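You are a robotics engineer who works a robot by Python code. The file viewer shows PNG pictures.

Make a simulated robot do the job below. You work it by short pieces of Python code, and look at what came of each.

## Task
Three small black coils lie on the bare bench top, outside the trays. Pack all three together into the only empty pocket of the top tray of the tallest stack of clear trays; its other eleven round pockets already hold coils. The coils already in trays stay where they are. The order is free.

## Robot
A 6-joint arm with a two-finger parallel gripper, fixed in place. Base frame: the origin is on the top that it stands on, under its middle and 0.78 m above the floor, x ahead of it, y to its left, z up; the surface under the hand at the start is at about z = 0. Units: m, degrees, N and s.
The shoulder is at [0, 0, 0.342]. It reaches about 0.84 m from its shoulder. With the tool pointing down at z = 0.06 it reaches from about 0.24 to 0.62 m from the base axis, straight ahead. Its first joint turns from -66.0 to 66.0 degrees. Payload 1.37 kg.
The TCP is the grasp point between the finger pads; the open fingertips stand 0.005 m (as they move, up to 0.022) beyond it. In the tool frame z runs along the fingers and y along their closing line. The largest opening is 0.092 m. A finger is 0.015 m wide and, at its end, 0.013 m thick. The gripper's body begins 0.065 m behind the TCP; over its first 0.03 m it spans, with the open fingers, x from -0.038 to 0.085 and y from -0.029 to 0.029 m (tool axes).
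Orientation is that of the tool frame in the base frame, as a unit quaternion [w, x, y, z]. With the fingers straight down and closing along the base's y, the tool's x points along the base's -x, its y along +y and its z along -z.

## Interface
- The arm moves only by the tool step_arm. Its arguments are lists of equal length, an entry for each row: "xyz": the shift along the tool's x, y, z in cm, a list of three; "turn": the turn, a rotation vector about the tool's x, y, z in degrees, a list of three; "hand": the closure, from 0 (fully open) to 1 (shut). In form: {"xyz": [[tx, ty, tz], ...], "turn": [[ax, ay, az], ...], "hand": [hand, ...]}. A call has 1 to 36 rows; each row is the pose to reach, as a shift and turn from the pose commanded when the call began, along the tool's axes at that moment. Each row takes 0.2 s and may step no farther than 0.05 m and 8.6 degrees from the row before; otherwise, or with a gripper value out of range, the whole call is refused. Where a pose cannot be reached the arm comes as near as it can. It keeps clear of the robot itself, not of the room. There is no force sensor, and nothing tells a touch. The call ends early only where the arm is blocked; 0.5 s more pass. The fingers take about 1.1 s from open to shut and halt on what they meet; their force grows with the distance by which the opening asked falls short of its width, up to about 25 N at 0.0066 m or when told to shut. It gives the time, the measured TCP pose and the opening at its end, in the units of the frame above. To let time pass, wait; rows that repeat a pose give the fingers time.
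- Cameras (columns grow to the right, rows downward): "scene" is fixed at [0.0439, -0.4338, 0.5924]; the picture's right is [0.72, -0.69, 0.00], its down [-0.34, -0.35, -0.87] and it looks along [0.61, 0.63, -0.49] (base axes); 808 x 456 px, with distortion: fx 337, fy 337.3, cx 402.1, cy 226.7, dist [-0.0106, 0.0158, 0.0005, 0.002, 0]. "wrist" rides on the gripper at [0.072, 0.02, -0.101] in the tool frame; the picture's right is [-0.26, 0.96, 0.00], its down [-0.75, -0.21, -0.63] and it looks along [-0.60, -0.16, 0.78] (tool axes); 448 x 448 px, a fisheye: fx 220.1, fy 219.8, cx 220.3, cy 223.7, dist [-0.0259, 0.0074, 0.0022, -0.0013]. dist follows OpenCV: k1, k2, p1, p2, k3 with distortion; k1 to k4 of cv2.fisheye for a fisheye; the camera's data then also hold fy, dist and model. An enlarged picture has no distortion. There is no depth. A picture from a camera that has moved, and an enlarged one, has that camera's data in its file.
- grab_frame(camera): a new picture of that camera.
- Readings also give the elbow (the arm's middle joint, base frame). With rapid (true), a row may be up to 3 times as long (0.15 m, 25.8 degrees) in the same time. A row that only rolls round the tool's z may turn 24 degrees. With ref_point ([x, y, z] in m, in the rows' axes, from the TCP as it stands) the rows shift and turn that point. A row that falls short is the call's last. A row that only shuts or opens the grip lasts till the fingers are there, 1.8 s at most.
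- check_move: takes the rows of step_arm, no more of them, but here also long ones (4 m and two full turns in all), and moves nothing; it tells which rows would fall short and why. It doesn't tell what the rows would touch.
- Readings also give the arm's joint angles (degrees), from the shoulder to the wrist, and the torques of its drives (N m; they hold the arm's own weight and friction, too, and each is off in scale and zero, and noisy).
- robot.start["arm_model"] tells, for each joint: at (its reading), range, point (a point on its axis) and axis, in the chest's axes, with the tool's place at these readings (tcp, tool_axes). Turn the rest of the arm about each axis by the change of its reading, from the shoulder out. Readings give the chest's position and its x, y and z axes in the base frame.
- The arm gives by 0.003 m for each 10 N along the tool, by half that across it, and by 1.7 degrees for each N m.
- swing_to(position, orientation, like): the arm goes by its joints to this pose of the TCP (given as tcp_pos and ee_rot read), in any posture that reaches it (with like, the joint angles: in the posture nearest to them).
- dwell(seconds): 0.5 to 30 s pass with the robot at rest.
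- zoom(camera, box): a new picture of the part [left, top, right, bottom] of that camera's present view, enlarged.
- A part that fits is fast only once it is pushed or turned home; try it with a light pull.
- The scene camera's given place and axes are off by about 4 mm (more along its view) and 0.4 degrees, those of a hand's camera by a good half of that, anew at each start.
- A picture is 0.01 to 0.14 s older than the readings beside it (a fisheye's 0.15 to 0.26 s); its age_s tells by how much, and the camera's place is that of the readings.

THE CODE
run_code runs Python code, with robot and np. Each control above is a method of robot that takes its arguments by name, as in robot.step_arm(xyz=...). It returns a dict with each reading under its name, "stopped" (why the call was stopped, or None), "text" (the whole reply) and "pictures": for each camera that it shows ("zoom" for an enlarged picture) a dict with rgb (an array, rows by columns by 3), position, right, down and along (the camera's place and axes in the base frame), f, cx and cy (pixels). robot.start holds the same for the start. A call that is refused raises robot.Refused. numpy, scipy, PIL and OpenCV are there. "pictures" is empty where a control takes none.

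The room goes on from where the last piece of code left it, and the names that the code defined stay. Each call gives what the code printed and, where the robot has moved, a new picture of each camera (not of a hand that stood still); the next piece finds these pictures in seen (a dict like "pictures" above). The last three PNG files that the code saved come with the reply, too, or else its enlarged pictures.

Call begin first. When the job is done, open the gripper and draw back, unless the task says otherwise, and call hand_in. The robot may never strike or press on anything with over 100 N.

Request:
begin()

```text
The code runs in /workdir/runs/start0.
clock: 0.0
tcp_pos: [0.3231, 0.12, 0.4952]
ee_rot: [0.0, -0.001, 1.0, 0.001]
opening: 0.0917
joint angles: [-20.6, 4.7, 0.0, 93.2, 0.0, 82.0, 20.6]
joint torques: [0.17, -5.51, 0.15, -3.8, 0.0, 0.0, 0.04]
elbow: [0.0575, 0.0225, 0.6999]
chest position: [0.0001, 0.0004, 0.3427]
chest axes: [[1.0, 0.0004, 0.0], [-0.0004, 1.0, 0.0], [0.0, 0.0, 1.0]]
at 0 s; pictures: scene, wrist
```

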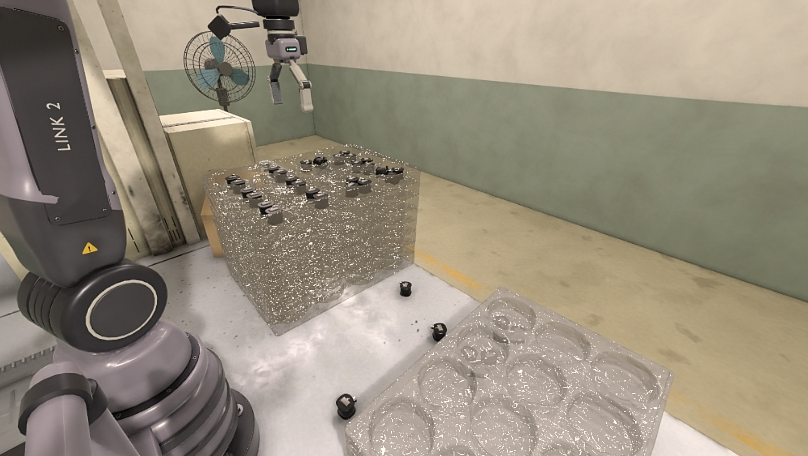

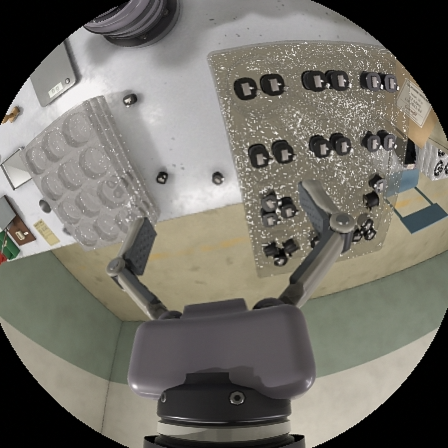

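```python
import json
from PIL import Image
print({k:v for k,v in robot.start.items() if k not in('pictures',)})
for c,p in robot.start['pictures'].items():
    print(c,{k:v for k,v in p.items() if k!='rgb'})
r=robot.zoom(camera='scene',box=[190,120,440,260])
Image.fromarray(r['pictures']['zoom']['rgb']).save('z1.png')
print({k:v for k,v in r['pictures']['zoom'].items() if k!='rgb'})
r=robot.zoom(camera='scene',box=[300,260,500,440])
Image.fromarray(r['pictures']['zoom']['rgb']).save('z2.png')
r=robot.zoom(camera='wrist',box=[200,30,440,290])
Image.fromarray(r['pictures']['zoom']['rgb']).save('z3.png')
print({k:v for k,v in r['pictures']['zoom'].items() if k!='rgb'})
```

```text
{'stopped': None, 'text': 'clock: 0.0\ntcp_pos: [0.3231, 0.12, 0.4952]\nee_rot: [0.0, -0.001, 1.0, 0.001]\nopening: 0.0917\njoint angles: [-20.6, 4.7, 0.0, 93.2, 0.0, 82.0, 20.6]\njoint torques: [0.17, -5.51, 0.15, -3.8, 0.0, 0.0, 0.04]\nelbow: [0.0575, 0.0225, 0.6999]\nchest position: [0.0001, 0.0004, 0.3427]\nchest axes: [[1.0, 0.0004, 0.0], [-0.0004, 1.0, 0.0], [0.0, 0.0, 1.0]]', 'clock': 0.0, 'tcp_pos': [0.3231, 0.12, 0.4952], 'ee_rot': [0.0, -0.001, 1.0, 0.001], 'opening': 0.0917, 'joint angles': [-20.6, 4.7, 0.0, 93.2, 0.0, 82.0, 20.6], 'joint torques': [0.17, -5.51, 0.15, -3.8, 0.0, 0.0, 0.04], 'elbow': [0.0575, 0.0225, 0.6999], 'chest position': [0.0001, 0.0004, 0.3427], 'chest axes': [[1.0, 0.0004, 0.0], [-0.0004, 1.0, 0.0], [0.0, 0.0, 1.0]], 'arm_model': {'at': [-20.63, 4.68, 0.0, 93.19, 0.04, 81.97, 20.6], 'range': [[-64.0, 64.0], [-84.0, 118.0], [0.0, 0.0], [2.0, 147.0], [-164.0, 164.0], [-115.0, 115.0], [-172.0, 172.0]], 'point': [[0.0, 0.0, -0.122], [0.0, 0.0, 0.0], [0.0082, 0.0031, 0.1072], [0.0558, 0.021, 0.3547], [0.1432, 0.0539, 0.3726], [0.3208, 0.1208, 0.3463], [0.3209, 0.1209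, 0.2783]], 'axis': [[0.0, 0.0, -1.0], [-0.3524, 0.9359, 0.0], [0.0, 0.0, 0.0], [-0.3524, 0.9359, 0.0], [0.927, 0.349, -0.137], [-0.3523, 0.9359, 0.0007], [0.0023, 0.0017, -1.0]], 'slides': [False, False, False, False, False, False, False], 'tcp': [0.3212, 0.1211, 0.1523], 'tool_axes': [[-1.0, -0.0005, -0.0023], [-0.0005, 1.0, 0.0017], [0.0023, 0.0017, -1.0]]}}
scene {'position': array([ 0.0439, -0.4338,  0.5924]), 'right': array([ 0.7207, -0.6933,  0.    ]), 'down': array([-0.3376, -0.3509, -0.8734]), 'along': array([ 0.6056,  0.6295, -0.4869]), 'f': 337.0, 'cx': 402.1, 'cy': 226.7, 'fy': 337.3, 'dist': array([-0.0106,  0.0158,  0.0005,  0.002 ,  0.    ]), 'model': 'radial', 'age_s': 0.041}
wrist {'position': array([0.2492, 0.1412, 0.5962]), 'right': array([0.26  , 0.9656, 0.0014]), 'down': array([ 0.7524, -0.2035,  0.6265]), 'along': array([ 0.6053, -0.1619, -0.7794]), 'f': 220.1, 'cx': 220.3, 'cy': 223.7, 'fy': 219.8, 'dist': array([-0.0259,  0.0074,  0.0022, -0.0013]), 'model': 'fisheye', 'age_s': 0.224}
{'position': array([ 0.0439, -0.4338,  0.5924]), 'right': array([ 0.7207, -0.6933,  0.    ]), 'down': array([-0.3376, -0.3509, -0.8734]), 'along': array([ 0.6056,  0.6295, -0.4869]), 'f': 1083.8, 'cx': 686.1, 'cy': 346.2, 'age_s': 0.041}
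{'position': array([0.2492, 0.1412, 0.5962]), 'right': array([0.26  , 0.9656, 0.0014]), 'down': array([ 0.7524, -0.2035,  0.6265]), 'along': array([ 0.6053, -0.1619, -0.7794]), 'f': 168.2, 'cx': 87.1, 'cy': 360.5, 'age_s': 0.224}
at 0 s; pictures: z1.png, z2.png, z3.png
```

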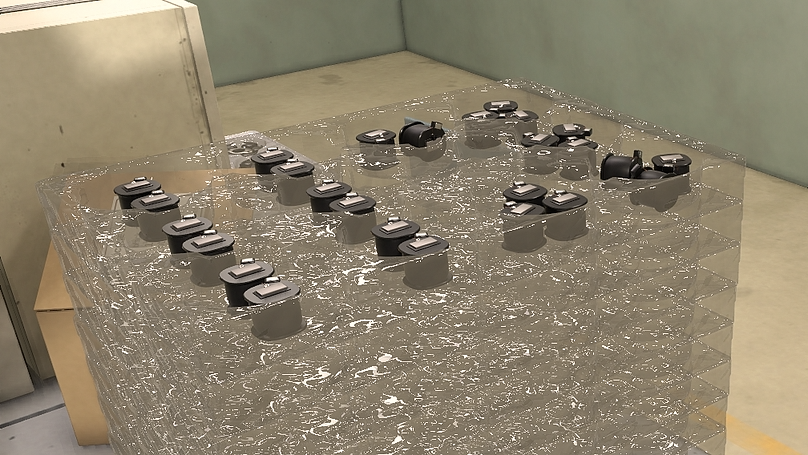

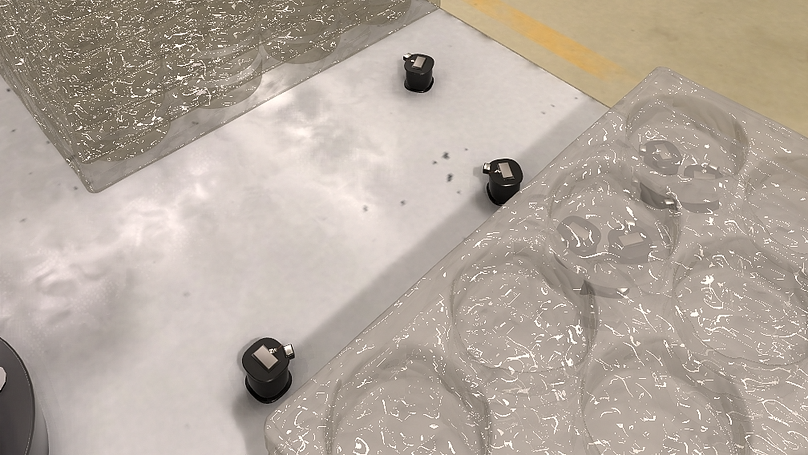

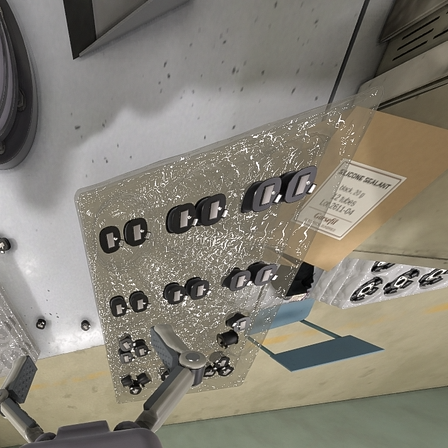

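```python
import cv2
from scipy.spatial.transform import Rotation as Rot
def ray(p,u,v):
    K=np.array([[p['f'],0,p['cx']],[0,p.get('fy',p['f']),p['cy']],[0,0,1.]])
    pt=np.array([[[u,v]]],float)
    m=p.get('model')
    if m=='fisheye':
        xd=(u-p['cx'])/p['f']; yd=(v-p['cy'])/p['fy']; td=np.hypot(xd,yd); t=td; k=p['dist']
        for _ in range(20):
            t=td/(1+k[0]*t**2+k[1]*t**4+k[2]*t**6+k[3]*t**8)
        s=np.sin(t)/max(td,1e-9); c=np.array([xd*s,yd*s,np.cos(t)])
    elif m=='radial':
        x,y=cv2.undistortPoints(pt,K,np.array(p['dist']))[0,0]; c=np.array([x,y,1])
    else:
        c=np.array([(u-p['cx'])/p['f'],(v-p['cy'])/p['f'],1])
    d=c[0]*np.array(p['right'])+c[1]*np.array(p['down'])+c[2]*np.array(p['along'])
    return np.array(p['position']),d/np.linalg.norm(d)
def proj(p,X):
    X=np.atleast_2d(X)-np.array(p['position'])
    c=np.stack([X@np.array(p['right']),X@np.array(p['down']),X@np.array(p['along'])],1)
    m=p.get('model')
    if m=='fisheye':
        r=np.hypot(c[:,0],c[:,1]); t=np.arctan2(r,c[:,2]); k=p['dist']
        td=t*(1+k[0]*t**2+k[1]*t**4+k[2]*t**6+k[3]*t**8)
        return np.stack([p['cx']+p['f']*td*c[:,0]/r,p['cy']+p['fy']*td*c[:,1]/r],1)
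    if m=='radial':
        K=np.array([[p['f'],0,p['cx']],[0,p['fy'],p['cy']],[0,0,1.]])
        return cv2.projectPoints(c,np.zeros(3),np.zeros(3),K,np.array(p['dist']))[0][:,0]
    return np.stack([p['cx']+p['f']*c[:,0]/c[:,2],p['cy']+p['f']*c[:,1]/c[:,2]],1)
def onz(p,u,v,z):
    o,d=ray(p,u,v); return o+d*(z-o[2])/d[2]
def tri(*rays):
    A=np.zeros((3,3));b=np.zeros(3)
    for o,d in rays:
        M=np.eye(3)-np.outer(d,d);A+=M;b+=M@o
    X=np.linalg.solve(A,b)
    return X,[float(np.linalg.norm(np.cross(X-o,d))) for o,d in rays]
np.set_printoptions(precision=4,suppress=True)
S=robot.start['pictures']['scene'];W=robot.start['pictures']['wrist']
for n,a,b in [('A',(405,288),(218,178)),('B',(439,331),(163,177)),('C',(346,405),(130,99)),
  ('top near-left',(271,228),(208,55)),('top far-right',(420,170),(259,278)),('r1c1a',(274,210),(272,84)),('r1c1b',(266,205),(245,88)),
  ('r1c1a2',(274,210),(245,88)),('r2',(321,196),(259,154)),('low corner',(499,289),(158,213)),('low corner2',(346,428),(97,97))]:
    print(n,*tri(ray(S,*a),ray(W,*b)))
print(onz(S,277,335,0),onz(S,414,263,0))
```

```text
A [0.5286 0.0598 0.0231] [0.0005209075922774483, 0.0005209075922776032]
B [ 0.4812 -0.0971  0.0199] [0.0010939202304474822, 0.0010939202304476284]
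C [ 0.2274 -0.0976  0.0223] [0.00037902951475405814, 0.0003790295147541277]
top near-left [0.2297 0.1286 0.2903] [0.01544581920580931, 0.01544581920580926]
top far-right [0.6451 0.1237 0.3032] [0.002399932642676914, 0.0023999326426767478]
r1c1a [0.2808 0.2055 0.2824] [0.006398601359387124, 0.0063986013593871375]
r1c1b [0.266  0.1685 0.314 ] [0.005434686148679539, 0.005434686148679375]
r1c1a2 [0.2728 0.168  0.2997] [0.0004924171734250236, 0.0004924171734249934]
r2 [0.3747 0.1656 0.2972] [0.003527041835853356, 0.003527041835853324]
low corner [ 0.5874 -0.1493  0.0884] [0.028206663054992868, 0.028206663054992778]
low corner2 [ 0.186  -0.1585  0.0757] [0.002965718530900941, 0.002965718530900918]
[0.22  0.164 0.   ] [0.6504 0.1447 0.    ]
at 0 s; pictures: none, as the robot has not moved
```

```python
def q2R(q): return Rot.from_quat([q[1],q[2],q[3],q[0]])
def R2q(R):
    q=R.as_quat(); return [float(q[3]),float(q[0]),float(q[1]),float(q[2])]
R0=Rot.from_matrix(np.diag([-1.,1,-1]))
def Rd(yaw=0,pitch=0):
    # yaw about base z; pitch>0 tips fingers outward (+x before yaw)
    return Rot.from_euler('z',yaw,degrees=True)*Rot.from_euler('y',-pitch,degrees=True)*R0
cmd={'p':np.array(robot.start['tcp_pos']),'R':q2R(robot.start['ee_rot']),'h':0.0}
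last=robot.start
def rows(p,R,h=None,step=0.03,ang=6,hold=0):
    p=np.array(p,float); h=cmd['h'] if h is None else h
    d=cmd['R'].inv().apply(p-cmd['p']); rv=(cmd['R'].inv()*R).as_rotvec(degrees=True)
    n=int(max(1,np.ceil(np.linalg.norm(d)/step),np.ceil(np.linalg.norm(rv)/ang)))
    fr=[(i+1)/n for i in range(n)]+[1]*hold
    return dict(xyz=[(d*100*f).tolist() for f in fr],turn=[(rv*f).tolist() for f in fr],hand=[float(h)]*len(fr))
def go(p=None,R=None,h=None,step=0.03,ang=6,hold=0,quiet=False):
    global last
    p=cmd['p'] if p is None else np.array(p,float); R=cmd['R'] if R is None else R
    a=rows(p,R,h,step,ang,hold)
    if len(a['hand'])>36:
        pm=(p+cmd['p'])/2; Rm=cmd['R']*Rot.from_rotvec((cmd['R'].inv()*R).as_rotvec()/2)
        r=go(pm,Rm,h,step,ang,0,True)
        if r['stopped']: return r
        return go(p,R,h,step,ang,hold,quiet)
    r=robot.step_arm(**a); last=r
    cmd['p']=p.copy();cmd['R']=R;cmd['h']=a['hand'][-1]
    e=np.array(r['tcp_pos'])-p; ea=(q2R(r['ee_rot'])*R.inv()).as_rotvec(degrees=True)
    if r['stopped'] or np.linalg.norm(e)>0.004:
        print('!!',r['text'])
    if not quiet: print('tcp',r['tcp_pos'],'err',e,ea.round(2),'open',r['opening'],'j',r['joint angles'],'tq',r['joint torques'])
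    return r
def chk(p,R):
    a=rows(p,R,step=0.05,ang=8); print(robot.check_move(**a)['text'])
def save(p,name,scale=1):
    im=Image.fromarray(p['rgb'] if isinstance(p,dict) else p)
    if scale!=1: im=im.resize((int(im.width*scale),int(im.height*scale)),Image.BICUBIC)
    im.save(name)
def zoom(cam,box,name=None,scale=1):
    p=robot.zoom(camera=cam,box=[int(b) for b in box])['pictures']['zoom']
    if name: save(p,name,scale)
    return p
def zat(cam,X,half,name=None,scale=1):
    f=robot.grab_frame(camera=cam)['pictures'][cam]
    u,v=proj(f,X)[0]
    hx=half if cam=='wrist' else half*808/456
    H,Wd=f['rgb'].shape[:2]
    u=min(max(u,hx),Wd-hx); v=min(max(v,half),H-half)
    return zoom(cam,[u-hx,v-half,u+hx,v+half],name,scale)
r=go([0.43,0.26,0.47],Rd(0))
Z1=zat('wrist',[0.47,0.26,0.29],110,'z1.png',2)
```

```text
tcp [0.4305, 0.263, 0.4677] err [ 0.0005  0.003  -0.0023] [0.   0.   0.11] open 0.0917 j [-31.5, 33.4, 0.0, 55.3, 0.0, 91.3, 31.4] tq [0.59, -11.11, 0.1, -3.54, 0.08, -0.05, -0.04]
at 2 s; pictures: scene, wrist, z1.png
```

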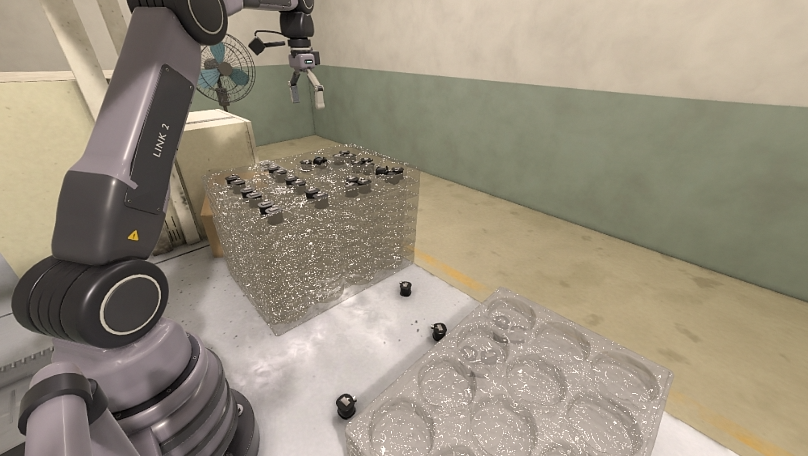

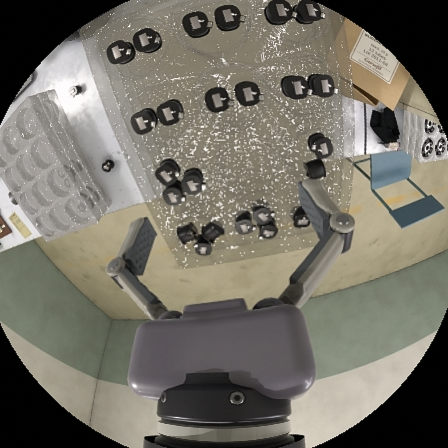

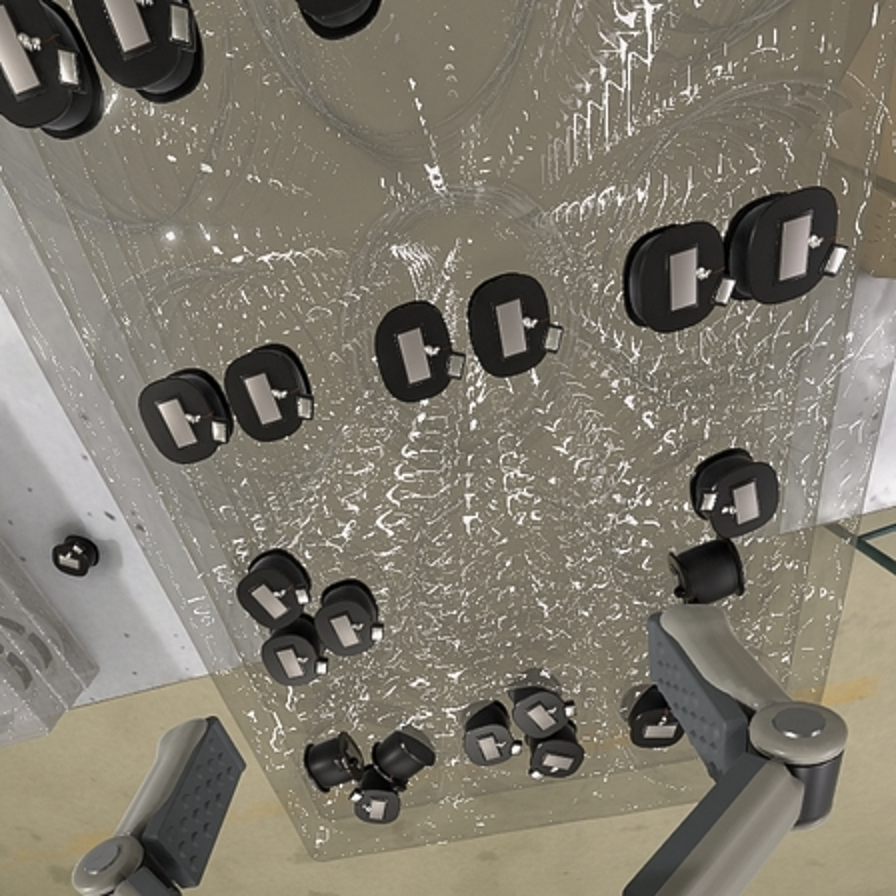

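```python
W1=seen['wrist']
pts={'r1c1a':((245,88),(121,53)),'r1c1b':((272,84),(148,40)),'r1c2a':((318,80),(196,23)),'r1c2b':((340,80),(229,17)),
'r2c1a':((259,154),(143,121)),'r2c1b':((283,151),(169,112)),'r2c2a':((321,146),(217,99)),'r2c2b':((343,144),(247,94)),'r2c3a':((374,141),(296,87)),'r2c3b':((388,140),(323,85)),'r3c3':((377,183),(321,146))}
for n,(a,b) in pts.items(): print(n,*tri(ray(W,*a),ray(W1,*b)))
chk([0.56,0.25,0.42],Rd(0))
r=go([0.55,0.25,0.42],Rd(0))
Z2=zat('wrist',[0.48,0.27,0.29],100,'z1.png',2)
```

```text
r1c1a [0.2752 0.1701 0.272 ] [0.0009543587215829881, 0.0009543587215829522]
r1c1b [0.2756 0.2099 0.2726] [5.4048053092685205e-05, 5.404805309262288e-05]
r1c2a [0.2774 0.2754 0.2851] [0.0016299650804042702, 0.0016299650804043498]
r1c2b [0.2792 0.315  0.2806] [0.0012288010191361927, 0.0012288010191362517]
r2c1a [0.3817 0.1674 0.276 ] [0.0020796685108143667, 0.002079668510814476]
r2c1b [0.3833 0.2062 0.2772] [0.0012599822610959834, 0.001259982261095957]
r2c2a [0.3853 0.2712 0.2782] [0.0012347566929853074, 0.001234756692985334]
r2c2b [0.3864 0.3102 0.2823] [0.002379646027661039, 0.002379646027661184]
r2c3a [0.3871 0.3753 0.2837] [0.002719904956191035, 0.0027199049561910014]
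r2c3b [0.3899 0.4169 0.2764] [0.001249661181249478, 0.00124966118124947]
r3c3 [0.4852 0.4062 0.2679] [0.0005106579550440868, 0.0005106579550440188]
would fall short: row 3 (row 3: the arm is stretched; short by 0.045 m and 0.0 degrees; no clear posture reaches the last pose from here; it does with the tool turned by [21.0, -21.0, 0.0] degrees about the base axes)
!! clock: 2.9
tcp_pos: [0.5194, 0.2526, 0.431]
ee_rot: [0.0, -0.001, 1.0, 0.001]
opening: 0.0917
joint angles: [-25.9, 57.8, 0.0, 13.9, 0.1, 108.2, 25.9]
joint torques: [-0.05, -13.78, -0.06, -3.1, -0.06, -0.09, 0.04]
elbow: [0.2881, 0.1389, 0.507]
out of reach, approached as far as the arm can: row 4 (row 4: the arm is stretched; short by 0.006 m and 0.0 degrees)
joints allow a turn about the tool's z of: [140.0, -190.0]
chest position: [0.0001, 0.0004, 0.3427]
chest axes: [[1.0, 0.0, 0.0], [0.0, 1.0, 0.0], [0.0, 0.0, 1.0]]
tcp [0.5194, 0.2526, 0.431] err [-0.0306  0.0026  0.011 ] [0.11 0.   0.11] open 0.0917 j [-25.9, 57.8, 0.0, 13.9, 0.1, 108.2, 25.9] tq [-0.05, -13.78, -0.06, -3.1, -0.06, -0.09, 0.04]
at 3 s; pictures: scene, wrist, z1.png
```

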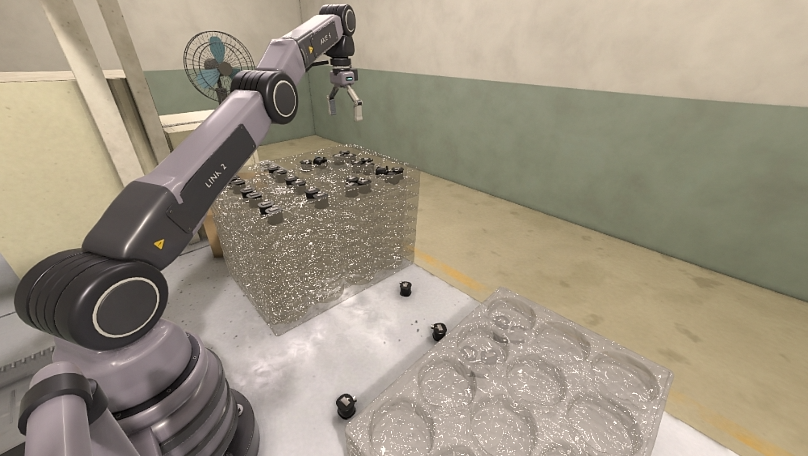

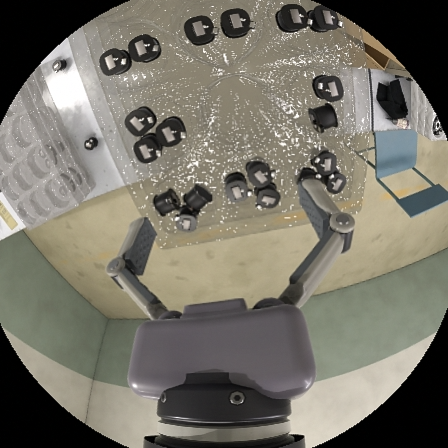

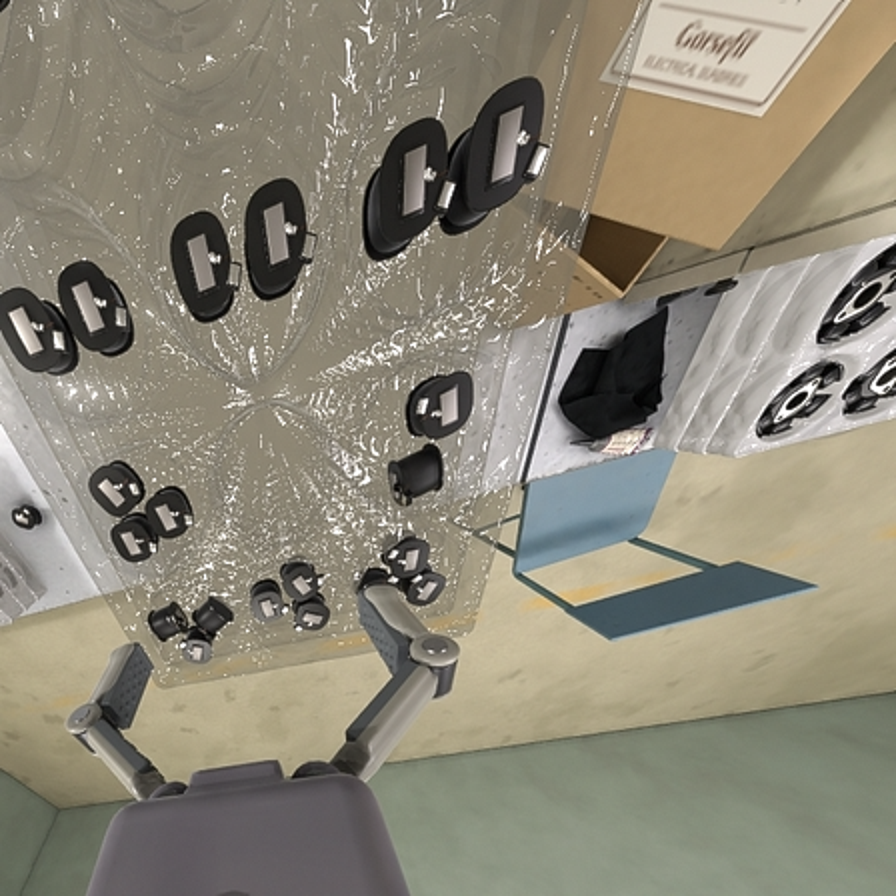

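```python
def sync():
    cmd['p']=np.array(last['tcp_pos']); cmd['R']=q2R(last['ee_rot'])
sync()
def ortho(p,z,cx,cy,half,n=900,grid=0.01,circ=(),pts=()):
    # picture: up = +x, left = +y
    s=np.linspace(half,-half,n)
    X,Y=np.meshgrid(cx+s,cy+s,indexing='ij')
    P=np.stack([X.ravel(),Y.ravel(),np.full(X.size,z)],1)
    uv=proj(p,P).reshape(n,n,2).astype(np.float32)
    im=cv2.remap(p['rgb'],uv[...,0],uv[...,1],cv2.INTER_CUBIC).copy()
    f=lambda x,y:(int(round((cy+half-y)/(2*half)*(n-1))),int(round((cx+half-x)/(2*half)*(n-1))))
    if grid:
        for x in np.arange(np.ceil((cx-half)/grid),np.floor((cx+half)/grid)+1)*grid:
            v=f(x,cy)[1]; cv2.line(im,(0,v),(10,v),(255,255,0),1); cv2.putText(im,'%.0f'%(x*1000),(12,v+4),0,0.4,(255,255,0),1)
            for y in np.arange(np.ceil((cy-half)/grid),np.floor((cy+half)/grid)+1)*grid:
                cv2.circle(im,f(x,y),1,(255,0,0),-1)
        for y in np.arange(np.ceil((cy-half)/grid),np.floor((cy+half)/grid)+1)*grid:
            u=f(cx,y)[0]; cv2.line(im,(u,0),(u,10),(255,255,0),1); cv2.putText(im,'%.0f'%(y*1000),(u-12,22),0,0.4,(255,255,0),1)
    for (x,y,r) in circ: cv2.circle(im,f(x,y),int(r/(2*half)*n),(0,255,0),1)
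    return im
W2=seen['wrist']
Z3=zoom('wrist',[165,55,305,195],'z1.png',2)
save(ortho(Z3,0.275,0.49,0.29,0.08),'z2.png')
save(ortho(W2,0.278,0.47,0.29,0.22,grid=0.02),'z3.png')
```

```text
at 3 s; pictures: z1.png, z2.png, z3.png
```

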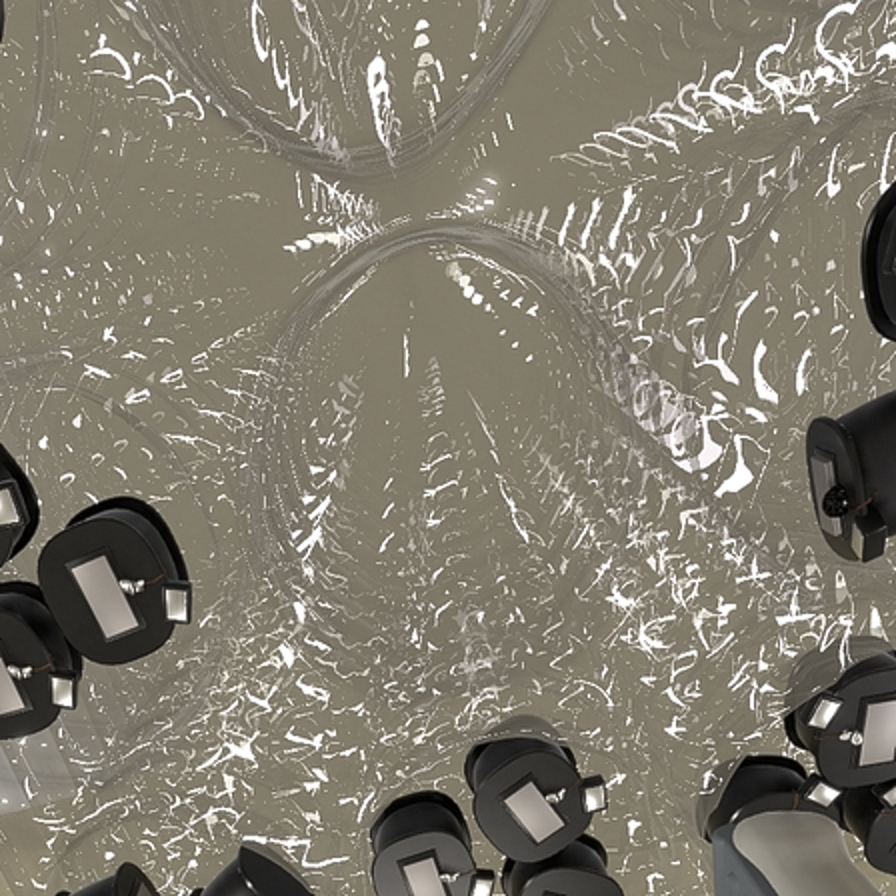

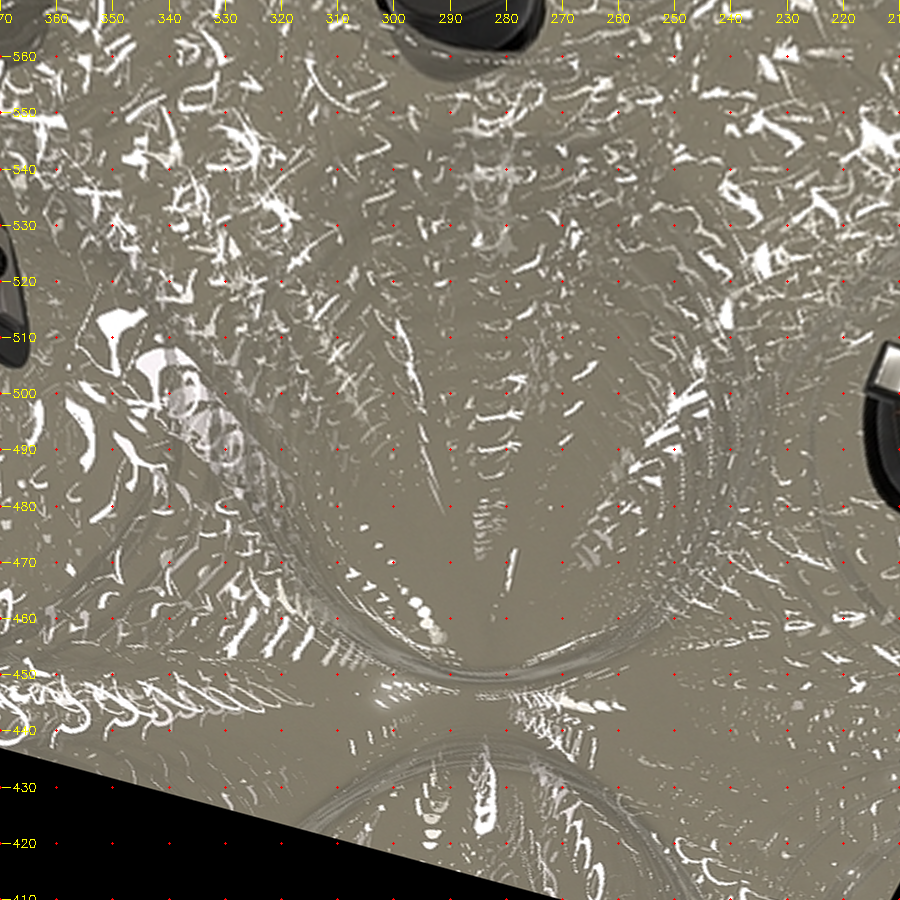

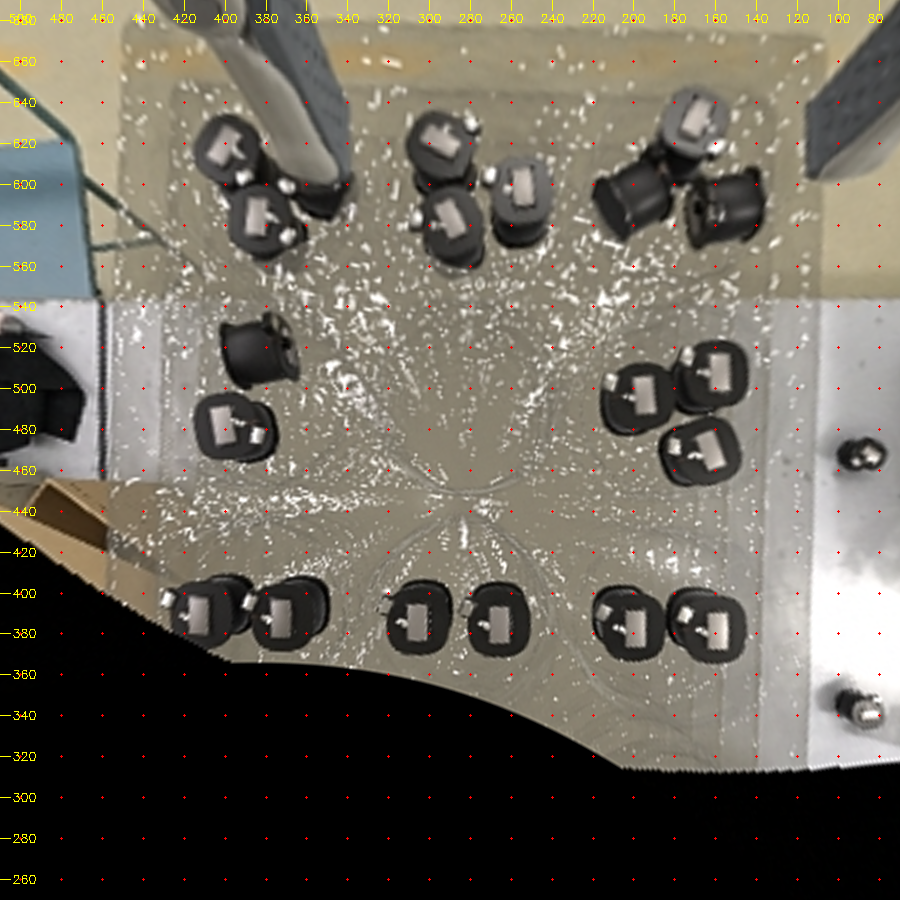

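```python
def ok(p,R):
    a=rows(p,R,step=0.05,ang=8)
    if len(a['hand'])>36: return True
    t=robot.check_move(**a)['text']
    if 'would fall short' in t: print('CHECK',t); return False
    return True
print(robot.check_move(**rows([0.47,0.27,0.38],Rd(0)))['text'])
def mv(p=None,R=None,**k):
    p=cmd['p'] if p is None else np.array(p,float); R=cmd['R'] if R is None else R
    if not ok(p,R): raise RuntimeError('unreachable')
    r=go(p,R,**k)
    if r['stopped'] or 'out of reach' in r['text']:
        sync(); raise RuntimeError('stopped')
    return r
feat={'r2c2a':[0.385,0.266,0.28],'r2c2b':[0.385,0.305,0.28],'r2c1b':[0.382,0.199,0.28],'r3c1a':[0.496,0.194,0.28],'r3c1b':[0.469,0.163,0.28],'r3c3':[0.481,0.401,0.28],'r4c2a':[0.585,0.29,0.28],'r4c2b':[0.597,0.254,0.28]}
views=[]
def capture(feat,half=37):
    f=robot.grab_frame(camera='wrist')['pictures']['wrist']
    v={'tcp':np.array(last['tcp_pos']),'R':q2R(last['ee_rot']),'full':f,'z':{}}
    for n,X in feat.items():
        u,w=proj(f,X)[0]
        if np.hypot(u-220,w-224)>205 or min(u,w)<half or max(u,w)>448-half: continue
        v['z'][n]=zoom('wrist',[u-half,w-half,u+half+1,w+half+1])
    return v
for p,y in [([0.47,0.27,0.38],0),([0.40,0.28,0.40],0),([0.46,0.30,0.39],75),([0.47,0.25,0.39],-60)]:
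    mv(p,Rd(y)); views.append(capture(feat)); print(list(views[-1]['z']))
def sheet(views,feat,z=None,half=0.025,n=150):
    R=[]
    for v in views:
        R.append(np.hstack([ortho(v['z'][k],X[2] if z is None else z,X[0],X[1],half,n,grid=0) if k in v['z'] else np.zeros((n,n,3),np.uint8) for k,X in feat.items()]))
    return np.vstack(R)
save(sheet(views,feat),'z1.png')
```

```text
every row is in reach
tcp [0.4688, 0.2706, 0.3816] err [-0.0012  0.0006  0.0016] [ 0.11 -0.11  0.11] open 0.0917 j [-30.0, 40.9, 0.0, 58.8, 0.0, 80.1, 29.9] tq [0.28, -11.38, 0.08, -4.15, 0.07, 0.1, 0.04]
['r2c2a', 'r2c2b', 'r2c1b', 'r3c1a', 'r3c1b', 'r3c3', 'r4c2a', 'r4c2b']
tcp [0.4002, 0.2803, 0.4007] err [0.0002 0.0003 0.0007] [ 0.11 -0.11  0.11] open 0.0917 j [-35.0, 30.4, 0.0, 74.2, 0.0, 75.2, 34.9] tq [0.45, -10.35, 0.13, -3.74, 0.1, 0.04, -0.01]
['r2c2a', 'r2c2b', 'r2c1b', 'r3c1a', 'r3c1b', 'r3c3', 'r4c2a', 'r4c2b']
tcp [0.4601, 0.2998, 0.3917] err [ 0.0001 -0.0002  0.0017] [ 0.07 -0.09  0.05] open 0.0917 j [-33.1, 42.6, 0.0, 53.7, 0.0, 83.5, -41.9] tq [0.19, -12.04, 0.14, -3.84, -0.02, -0.03, 0.09]
['r2c2a', 'r2c2b', 'r3c1a', 'r3c1b', 'r3c3', 'r4c2a', 'r4c2b']
tcp [0.4688, 0.2486, 0.3889] err [-0.0012 -0.0014 -0.0011] [-0.07 -0.35 -0.26] open 0.0917 j [-28.1, 38.7, 0.0, 61.3, -0.2, 79.8, 88.4] tq [-0.21, -11.28, 0.12, -3.99, 0.0, 0.0, -0.01]
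['r2c2a', 'r2c2b', 'r2c1b', 'r3c1a', 'r3c1b', 'r4c2a', 'r4c2b']
at 13 s; pictures: scene, wrist, z1.png
```

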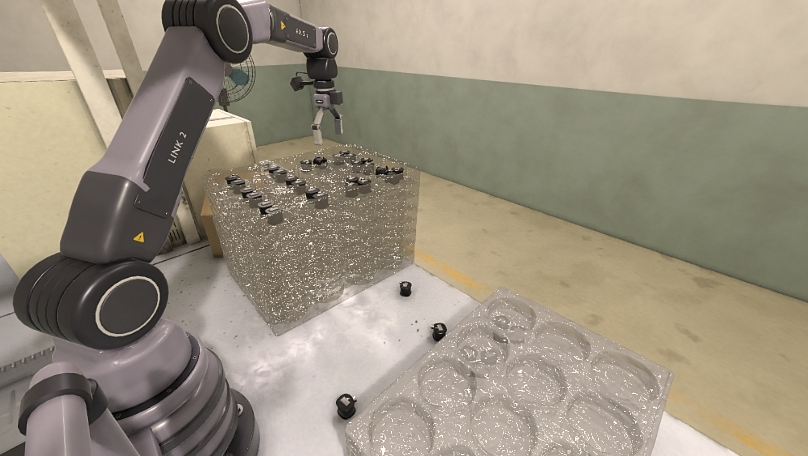

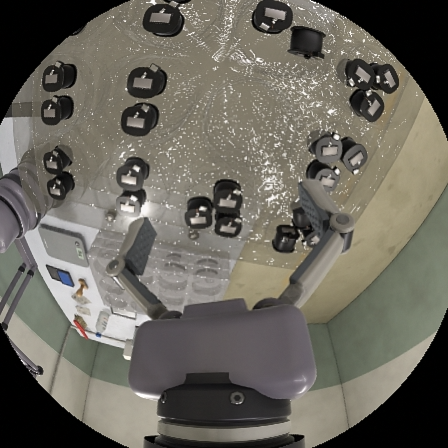

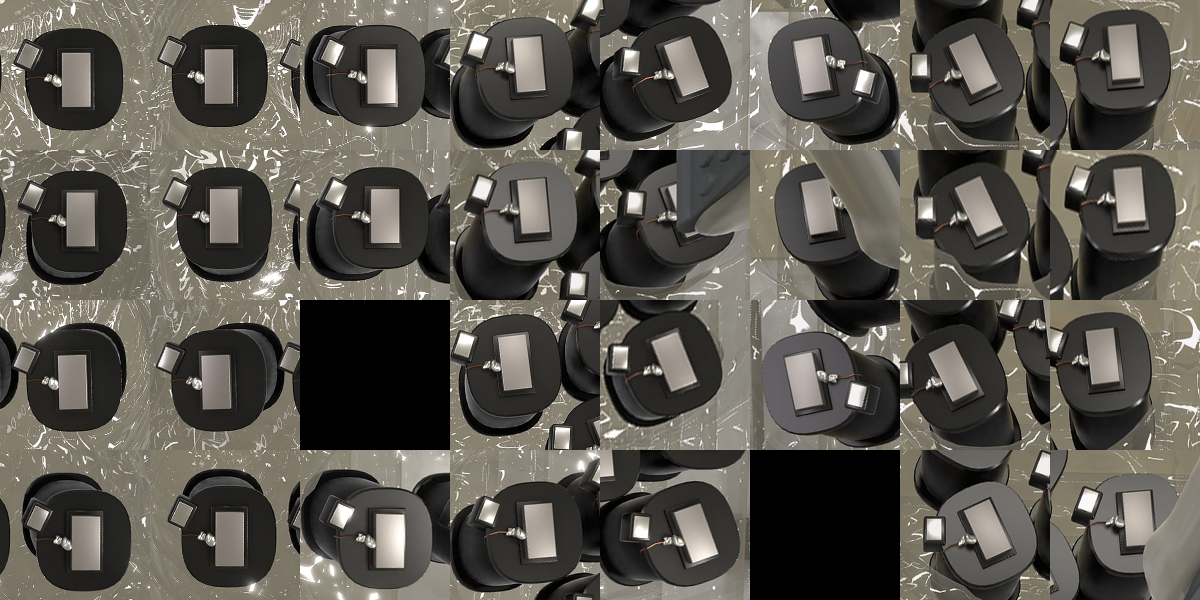

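```python
from scipy.optimize import least_squares
def plate(p,X,half=0.025,n=500):
    im=ortho(p,X[2],X[0],X[1],half,n,grid=0)
    g=cv2.cvtColor(im,cv2.COLOR_RGB2GRAY)
    best=None
    for th in (95,105,115,125):
        m=cv2.morphologyEx((g>th).astype(np.uint8),cv2.MORPH_OPEN,np.ones((45,45),np.uint8) if 0 else cv2.getStructuringElement(cv2.MORPH_ELLIPSE,(41,41)))
        cs,_=cv2.findContours(m,cv2.RETR_EXTERNAL,cv2.CHAIN_APPROX_NONE)
        for c in cs:
            (u,v),(w,h),a=cv2.minAreaRect(c); s=2*half/n*1000
            L,Wd=max(w,h)*s,min(w,h)*s
            sc=abs(L-18.3)+abs(Wd-9)*1.5+np.hypot(u-n/2,v-n/2)*s*0.05
            if best is None or sc<best[0]: best=(sc,u,v,L,Wd,a if w>h else a+90)
    if best is None: return None
    sc,u,v,L,Wd,a=best
    P=np.array([X[0]+half-v/(n-1)*2*half,X[1]+half-u/(n-1)*2*half,X[2]])
    return sc,P,L,Wd,(90-a+90)%180-90
obs=[]
for i,v in enumerate(views):
    for k,p in v['z'].items():
        r=plate(p,feat[k])
        if r is None: continue
        print(i,k,round(r[0],1),r[1],np.round(r[2:],1))
        if r[0]<2.0: obs.append((i,k,p,r[1]))
names=list(feat)
def axes(p): return np.stack([p['right'],p['down'],p['along']],1)
def res(x,prior=True):
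    out=[]
    for i,k,p,P in obs:
        A=axes(p); o=np.array(p['position']); d=P-o; d/=np.linalg.norm(d)
        d=A@Rot.from_rotvec(x[:3],degrees=True).apply(A.T@d); o=o+A@x[3:6]/1000
        X=x[6+3*names.index(k):9+3*names.index(k)]
        out+=list(np.cross(X-o,d)*1000/0.4)
    if prior: out+=list(x[:3]/0.25)+list(x[3:6]/2.5)
    return np.array(out)
x0=np.r_[np.zeros(6),np.ravel([feat[k] for k in names])]
s=least_squares(res,x0,loss='soft_l1',x_scale=np.r_[np.ones(6),np.ones(24)*.001])
print(s.x[:6]); 
for j,k in enumerate(names): print(k,s.x[6+3*j:9+3*j])
print(np.std(res(s.x,False))*0.4)
CAL=s.x[:6].copy()
```

```text
0 r2c2a 1.0 [0.3833 0.2655 0.28  ] [18.   9.4  0. ]
0 r2c2b 1.0 [0.3845 0.307  0.28  ] [18.1  9.5  0.6]
0 r2c1b 1.7 [0.3815 0.1965 0.28  ] [18.1 10.   1. ]
0 r3c1a 1.0 [0.4996 0.1926 0.28  ] [18.1  9.4  5.3]
0 r3c1b 0.9 [0.4719 0.1592 0.28  ] [18.1  9.3 20.4]
0 r3c3 1.3 [0.4842 0.4054 0.28  ] [18.   9.5 10.2]
0 r4c2a 1.1 [0.5886 0.2906 0.28  ] [17.9  9.3 25.5]
0 r4c2b 1.4 [0.6047 0.2543 0.28  ] [18.   9.5  5.5]
1 r2c2a 0.8 [0.3869 0.264  0.28  ] [17.9  9.2  0. ]
1 r2c2b 1.2 [0.3881 0.3053 0.28  ] [17.7  9.3  0. ]
1 r2c1b 1.1 [0.385  0.1956 0.28  ] [17.9  9.3  0. ]
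1 r3c1a 1.2 [0.5023 0.1912 0.28  ] [17.9  9.3  5.2]
1 r3c1b 9.3 [0.4894 0.1827 0.28  ] [ 10.6   9.1 -90. ]
1 r3c3 1.6 [0.4873 0.4029 0.28  ] [17.6  9.4  9.5]
1 r4c2a 1.2 [0.5911 0.2887 0.28  ] [17.9  9.4 25.4]
1 r4c2b 1.5 [0.607  0.2525 0.28  ] [18.   9.4  5.1]
2 r2c2a 1.2 [0.3826 0.2668 0.28  ] [17.9  9.5  1.5]
2 r2c2b 1.0 [0.3826 0.3083 0.28  ] [17.9  8.7  1.7]
2 r3c1a 1.1 [0.5003 0.1974 0.28  ] [18.1  9.4  6.8]
2 r3c1b 0.7 [0.4734 0.1632 0.28  ] [18.2  9.2 21.7]
2 r3c3 1.0 [0.4792 0.4082 0.28  ] [18.2  9.4 12. ]
2 r4c2a 1.4 [0.5861 0.2974 0.28  ] [17.9  9.4 27.1]
2 r4c2b 1.5 [0.6033 0.2615 0.28  ] [17.7  9.3  6.5]
3 r2c2a 1.1 [0.3789 0.262  0.28  ] [17.7  8.9  0. ]
3 r2c2b 1.1 [0.3802 0.3034 0.28  ] [18.   9.4  0. ]
3 r2c1b 1.8 [0.3766 0.1937 0.28  ] [17.9  9.7  0. ]
3 r3c1a 1.0 [0.494  0.1889 0.28  ] [18.   9.3  5.2]
3 r3c1b 0.8 [0.4661 0.1558 0.28  ] [18.2  9.2 20.1]
3 r4c2a 0.9 [0.5835 0.2857 0.28  ] [18.   9.3 25.1]
3 r4c2b 4.2 [0.6058 0.2593 0.28  ] [ 15.9   8.2 -23.9]
[-1.3342  0.2559 -0.0961 -0.4396 -4.6401 -2.6121]
r2c2a [0.3837 0.266  0.2918]
r2c2b [0.3845 0.3051 0.2921]
r2c1b [0.3818 0.2026 0.2947]
r3c1a [0.491  0.2002 0.2982]
r3c1b [0.4655 0.1701 0.2993]
r3c3 [0.4745 0.3956 0.2988]
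r4c2a [0.569  0.291  0.3032]
r4c2b [0.5827 0.2585 0.3045]
0.5420637947239436
at 13 s; pictures: none, as the robot has not moved
```

```python
nv=len(views)
def res2(x,prior=True):
    out=[]
    zc=x[6]; XY=x[7:7+2*len(names)].reshape(-1,2); PV=x[7+2*len(names):].reshape(-1,6)
    for i,k,p,P in obs:
        A=axes(p); o=np.array(p['position']); d=P-o; d/=np.linalg.norm(d)
        d=A@Rot.from_rotvec(x[:3]+PV[i,:3],degrees=True).apply(A.T@d); o=o+A@(x[3:6]+PV[i,3:])/1000
        X=np.r_[XY[names.index(k)],zc]/1000
        out+=list(np.cross(X-o,d)*1000/0.2)
    if prior: out+=list(x[:3]/0.25)+list(x[3:6]/2.5)+list((PV/np.array([.1,.1,.1,.7,.7,.7])).ravel())
    return np.array(out)
x0=np.r_[np.zeros(6),285,np.ravel([feat[k][:2] for k in names])*1000,np.zeros(6*nv)]
s=least_squares(res2,x0,loss='soft_l1')
print(s.x[:7]); 
for j,k in enumerate(names): print(k,s.x[7+2*j:9+2*j])
print(s.x[7+2*len(names):].reshape(-1,6).round(2))
print(np.std(res2(s.x,False))*0.2)
C=np.linalg.inv(s.jac.T@s.jac); print(np.sqrt(np.diag(C))[:11])
for v in views:
    A=axes(v['full']); print(v['R'].inv().apply(v['full']['position']-v['tcp']), v['R'].inv().apply(A.T).ravel())
```

```text
[  0.0116  -0.131   -0.0843   0.8427  -0.9739  -0.761  291.9606]
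r2c2a [382.7369 266.5481]
r2c2b [383.8066 305.68  ]
r2c1b [380.9394 201.7802]
r3c1a [491.9733 198.0292]
r3c1b [465.9105 166.5466]
r3c3 [477.4007 397.8374]
r4c2a [575.4065 290.1226]
r4c2b [590.492  255.9643]
[[ 0.01 -0.03  0.01 -0.92 -0.22  0.2 ]
 [ 0.04  0.05 -0.03  0.02  0.11  0.18]
 [-0.04 -0.47  1.45  0.33  0.17 -0.12]
 [-0.01  0.08 -0.32  0.34 -0.13 -0.35]]
0.059109570614530094
[0.1151 0.2012 0.2287 0.7742 1.8638 2.1917 3.689  0.947  0.659  0.9607
 0.7381]
[ 0.0711  0.0192 -0.1025] [-0.2621  0.965   0.0006 -0.7528 -0.2041 -0.6257 -0.6037 -0.1645  0.7801]
[ 0.0703  0.0189 -0.1022] [-0.2638  0.9646  0.0004 -0.7514 -0.2053 -0.627  -0.6046 -0.1657  0.7791]
[ 0.072   0.0201 -0.1014] [-0.2616  0.9653  0.001  -0.7529 -0.2033 -0.626  -0.6039 -0.1644  0.7799]
[ 0.0727  0.0203 -0.1023] [-0.2619  0.965   0.0017 -0.7539 -0.2036 -0.6246 -0.6024 -0.1648  0.7809]
at 13 s; pictures: none, as the robot has not moved
```

```python
def corr_ray(p,P,v,cal,pv):
    A=axes(p); o=np.array(p['position']); d=P-o; d/=np.linalg.norm(d)
    d=A@Rot.from_rotvec(cal[:3],degrees=True).apply(A.T@d); o=o+A@cal[3:6]/1000
    Rv=Rot.from_rotvec(pv[:3],degrees=True)
    return v['tcp']+Rv.apply(o-v['tcp'])+pv[3:]/1000,Rv.apply(d)
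def res3(x,prior=True):
    out=[]
    zc=x[6]; XY=x[7:7+2*len(names)].reshape(-1,2); PV=x[7+2*len(names):].reshape(-1,6)
    for i,k,p,P in obs:
        o,d=corr_ray(p,P,views[i],x[:6],PV[i])
        X=np.r_[XY[names.index(k)],zc]/1000
        out+=list(np.cross(X-o,d)*1000/0.12)
    if prior: out+=list(x[:3]/0.25)+list(x[3:6]/2.5)+list((PV/np.array([.2,.2,1,.7,.7,.7])).ravel())
    return np.array(out)
s=least_squares(res3,x0)
print(s.x[:7]); 
for j,k in enumerate(names): print(k,s.x[7+2*j:9+2*j])
print(s.x[7+2*len(names):].reshape(-1,6).round(2))
print(np.std(res3(s.x,False))*0.12)
C=np.linalg.inv(s.jac.T@s.jac); print(np.sqrt(np.diag(C))[:11])
# look at pocket from directly above its centre
mv([0.50,0.21,0.37],Rd(-60))
f=robot.grab_frame(camera='wrist')['pictures']['wrist']; print(f['position'])
Z4=zat('wrist',[0.49,0.282,0.28],75,'z1.png',2)
save(ortho(Z4,0.29,0.49,0.283,0.07),'z2.png')
Zs=zoom('scene',[300,150,420,218],'z3.png',1.5)
```

```text
[ -0.1036   0.0269   0.0543   0.0441  -1.3774  -1.1058 291.6668]
r2c2a [382.7147 266.3993]
r2c2b [383.6897 305.561 ]
r2c1b [381.1042 201.5932]
r3c1a [492.315  197.9679]
r3c1b [466.2128 166.4002]
r3c3 [477.4643 398.3754]
r4c2a [576.1389 290.5238]
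r4c2b [591.4148 256.2221]
[[-0.03  0.    0.13 -0.19 -0.78 -0.28]
 [ 0.05  0.08  0.24  0.22 -0.04 -0.17]
 [ 0.11 -0.03 -1.37 -0.29  0.27  0.2 ]
 [-0.05 -0.02  0.56  0.26  0.55  0.25]]
0.03309973697603043
[0.1098 0.174  0.2    0.6421 1.7036 2.0179 3.3383 0.7873 0.6741 0.8092
 0.7429]
tcp [0.4996, 0.2099, 0.368] err [-0.0004 -0.0001 -0.002 ] [-0.06 -0.1  -0.1 ] open 0.0917 j [-22.7, 41.3, 0.0, 60.7, -0.1, 77.8, 82.9] tq [-0.31, -12.0, 0.2, -3.92, -0.08, -0.08, 0.04]
[0.4799 0.2809 0.4701]
at 14 s; pictures: scene, wrist, z1.png, z2.png, z3.png
```

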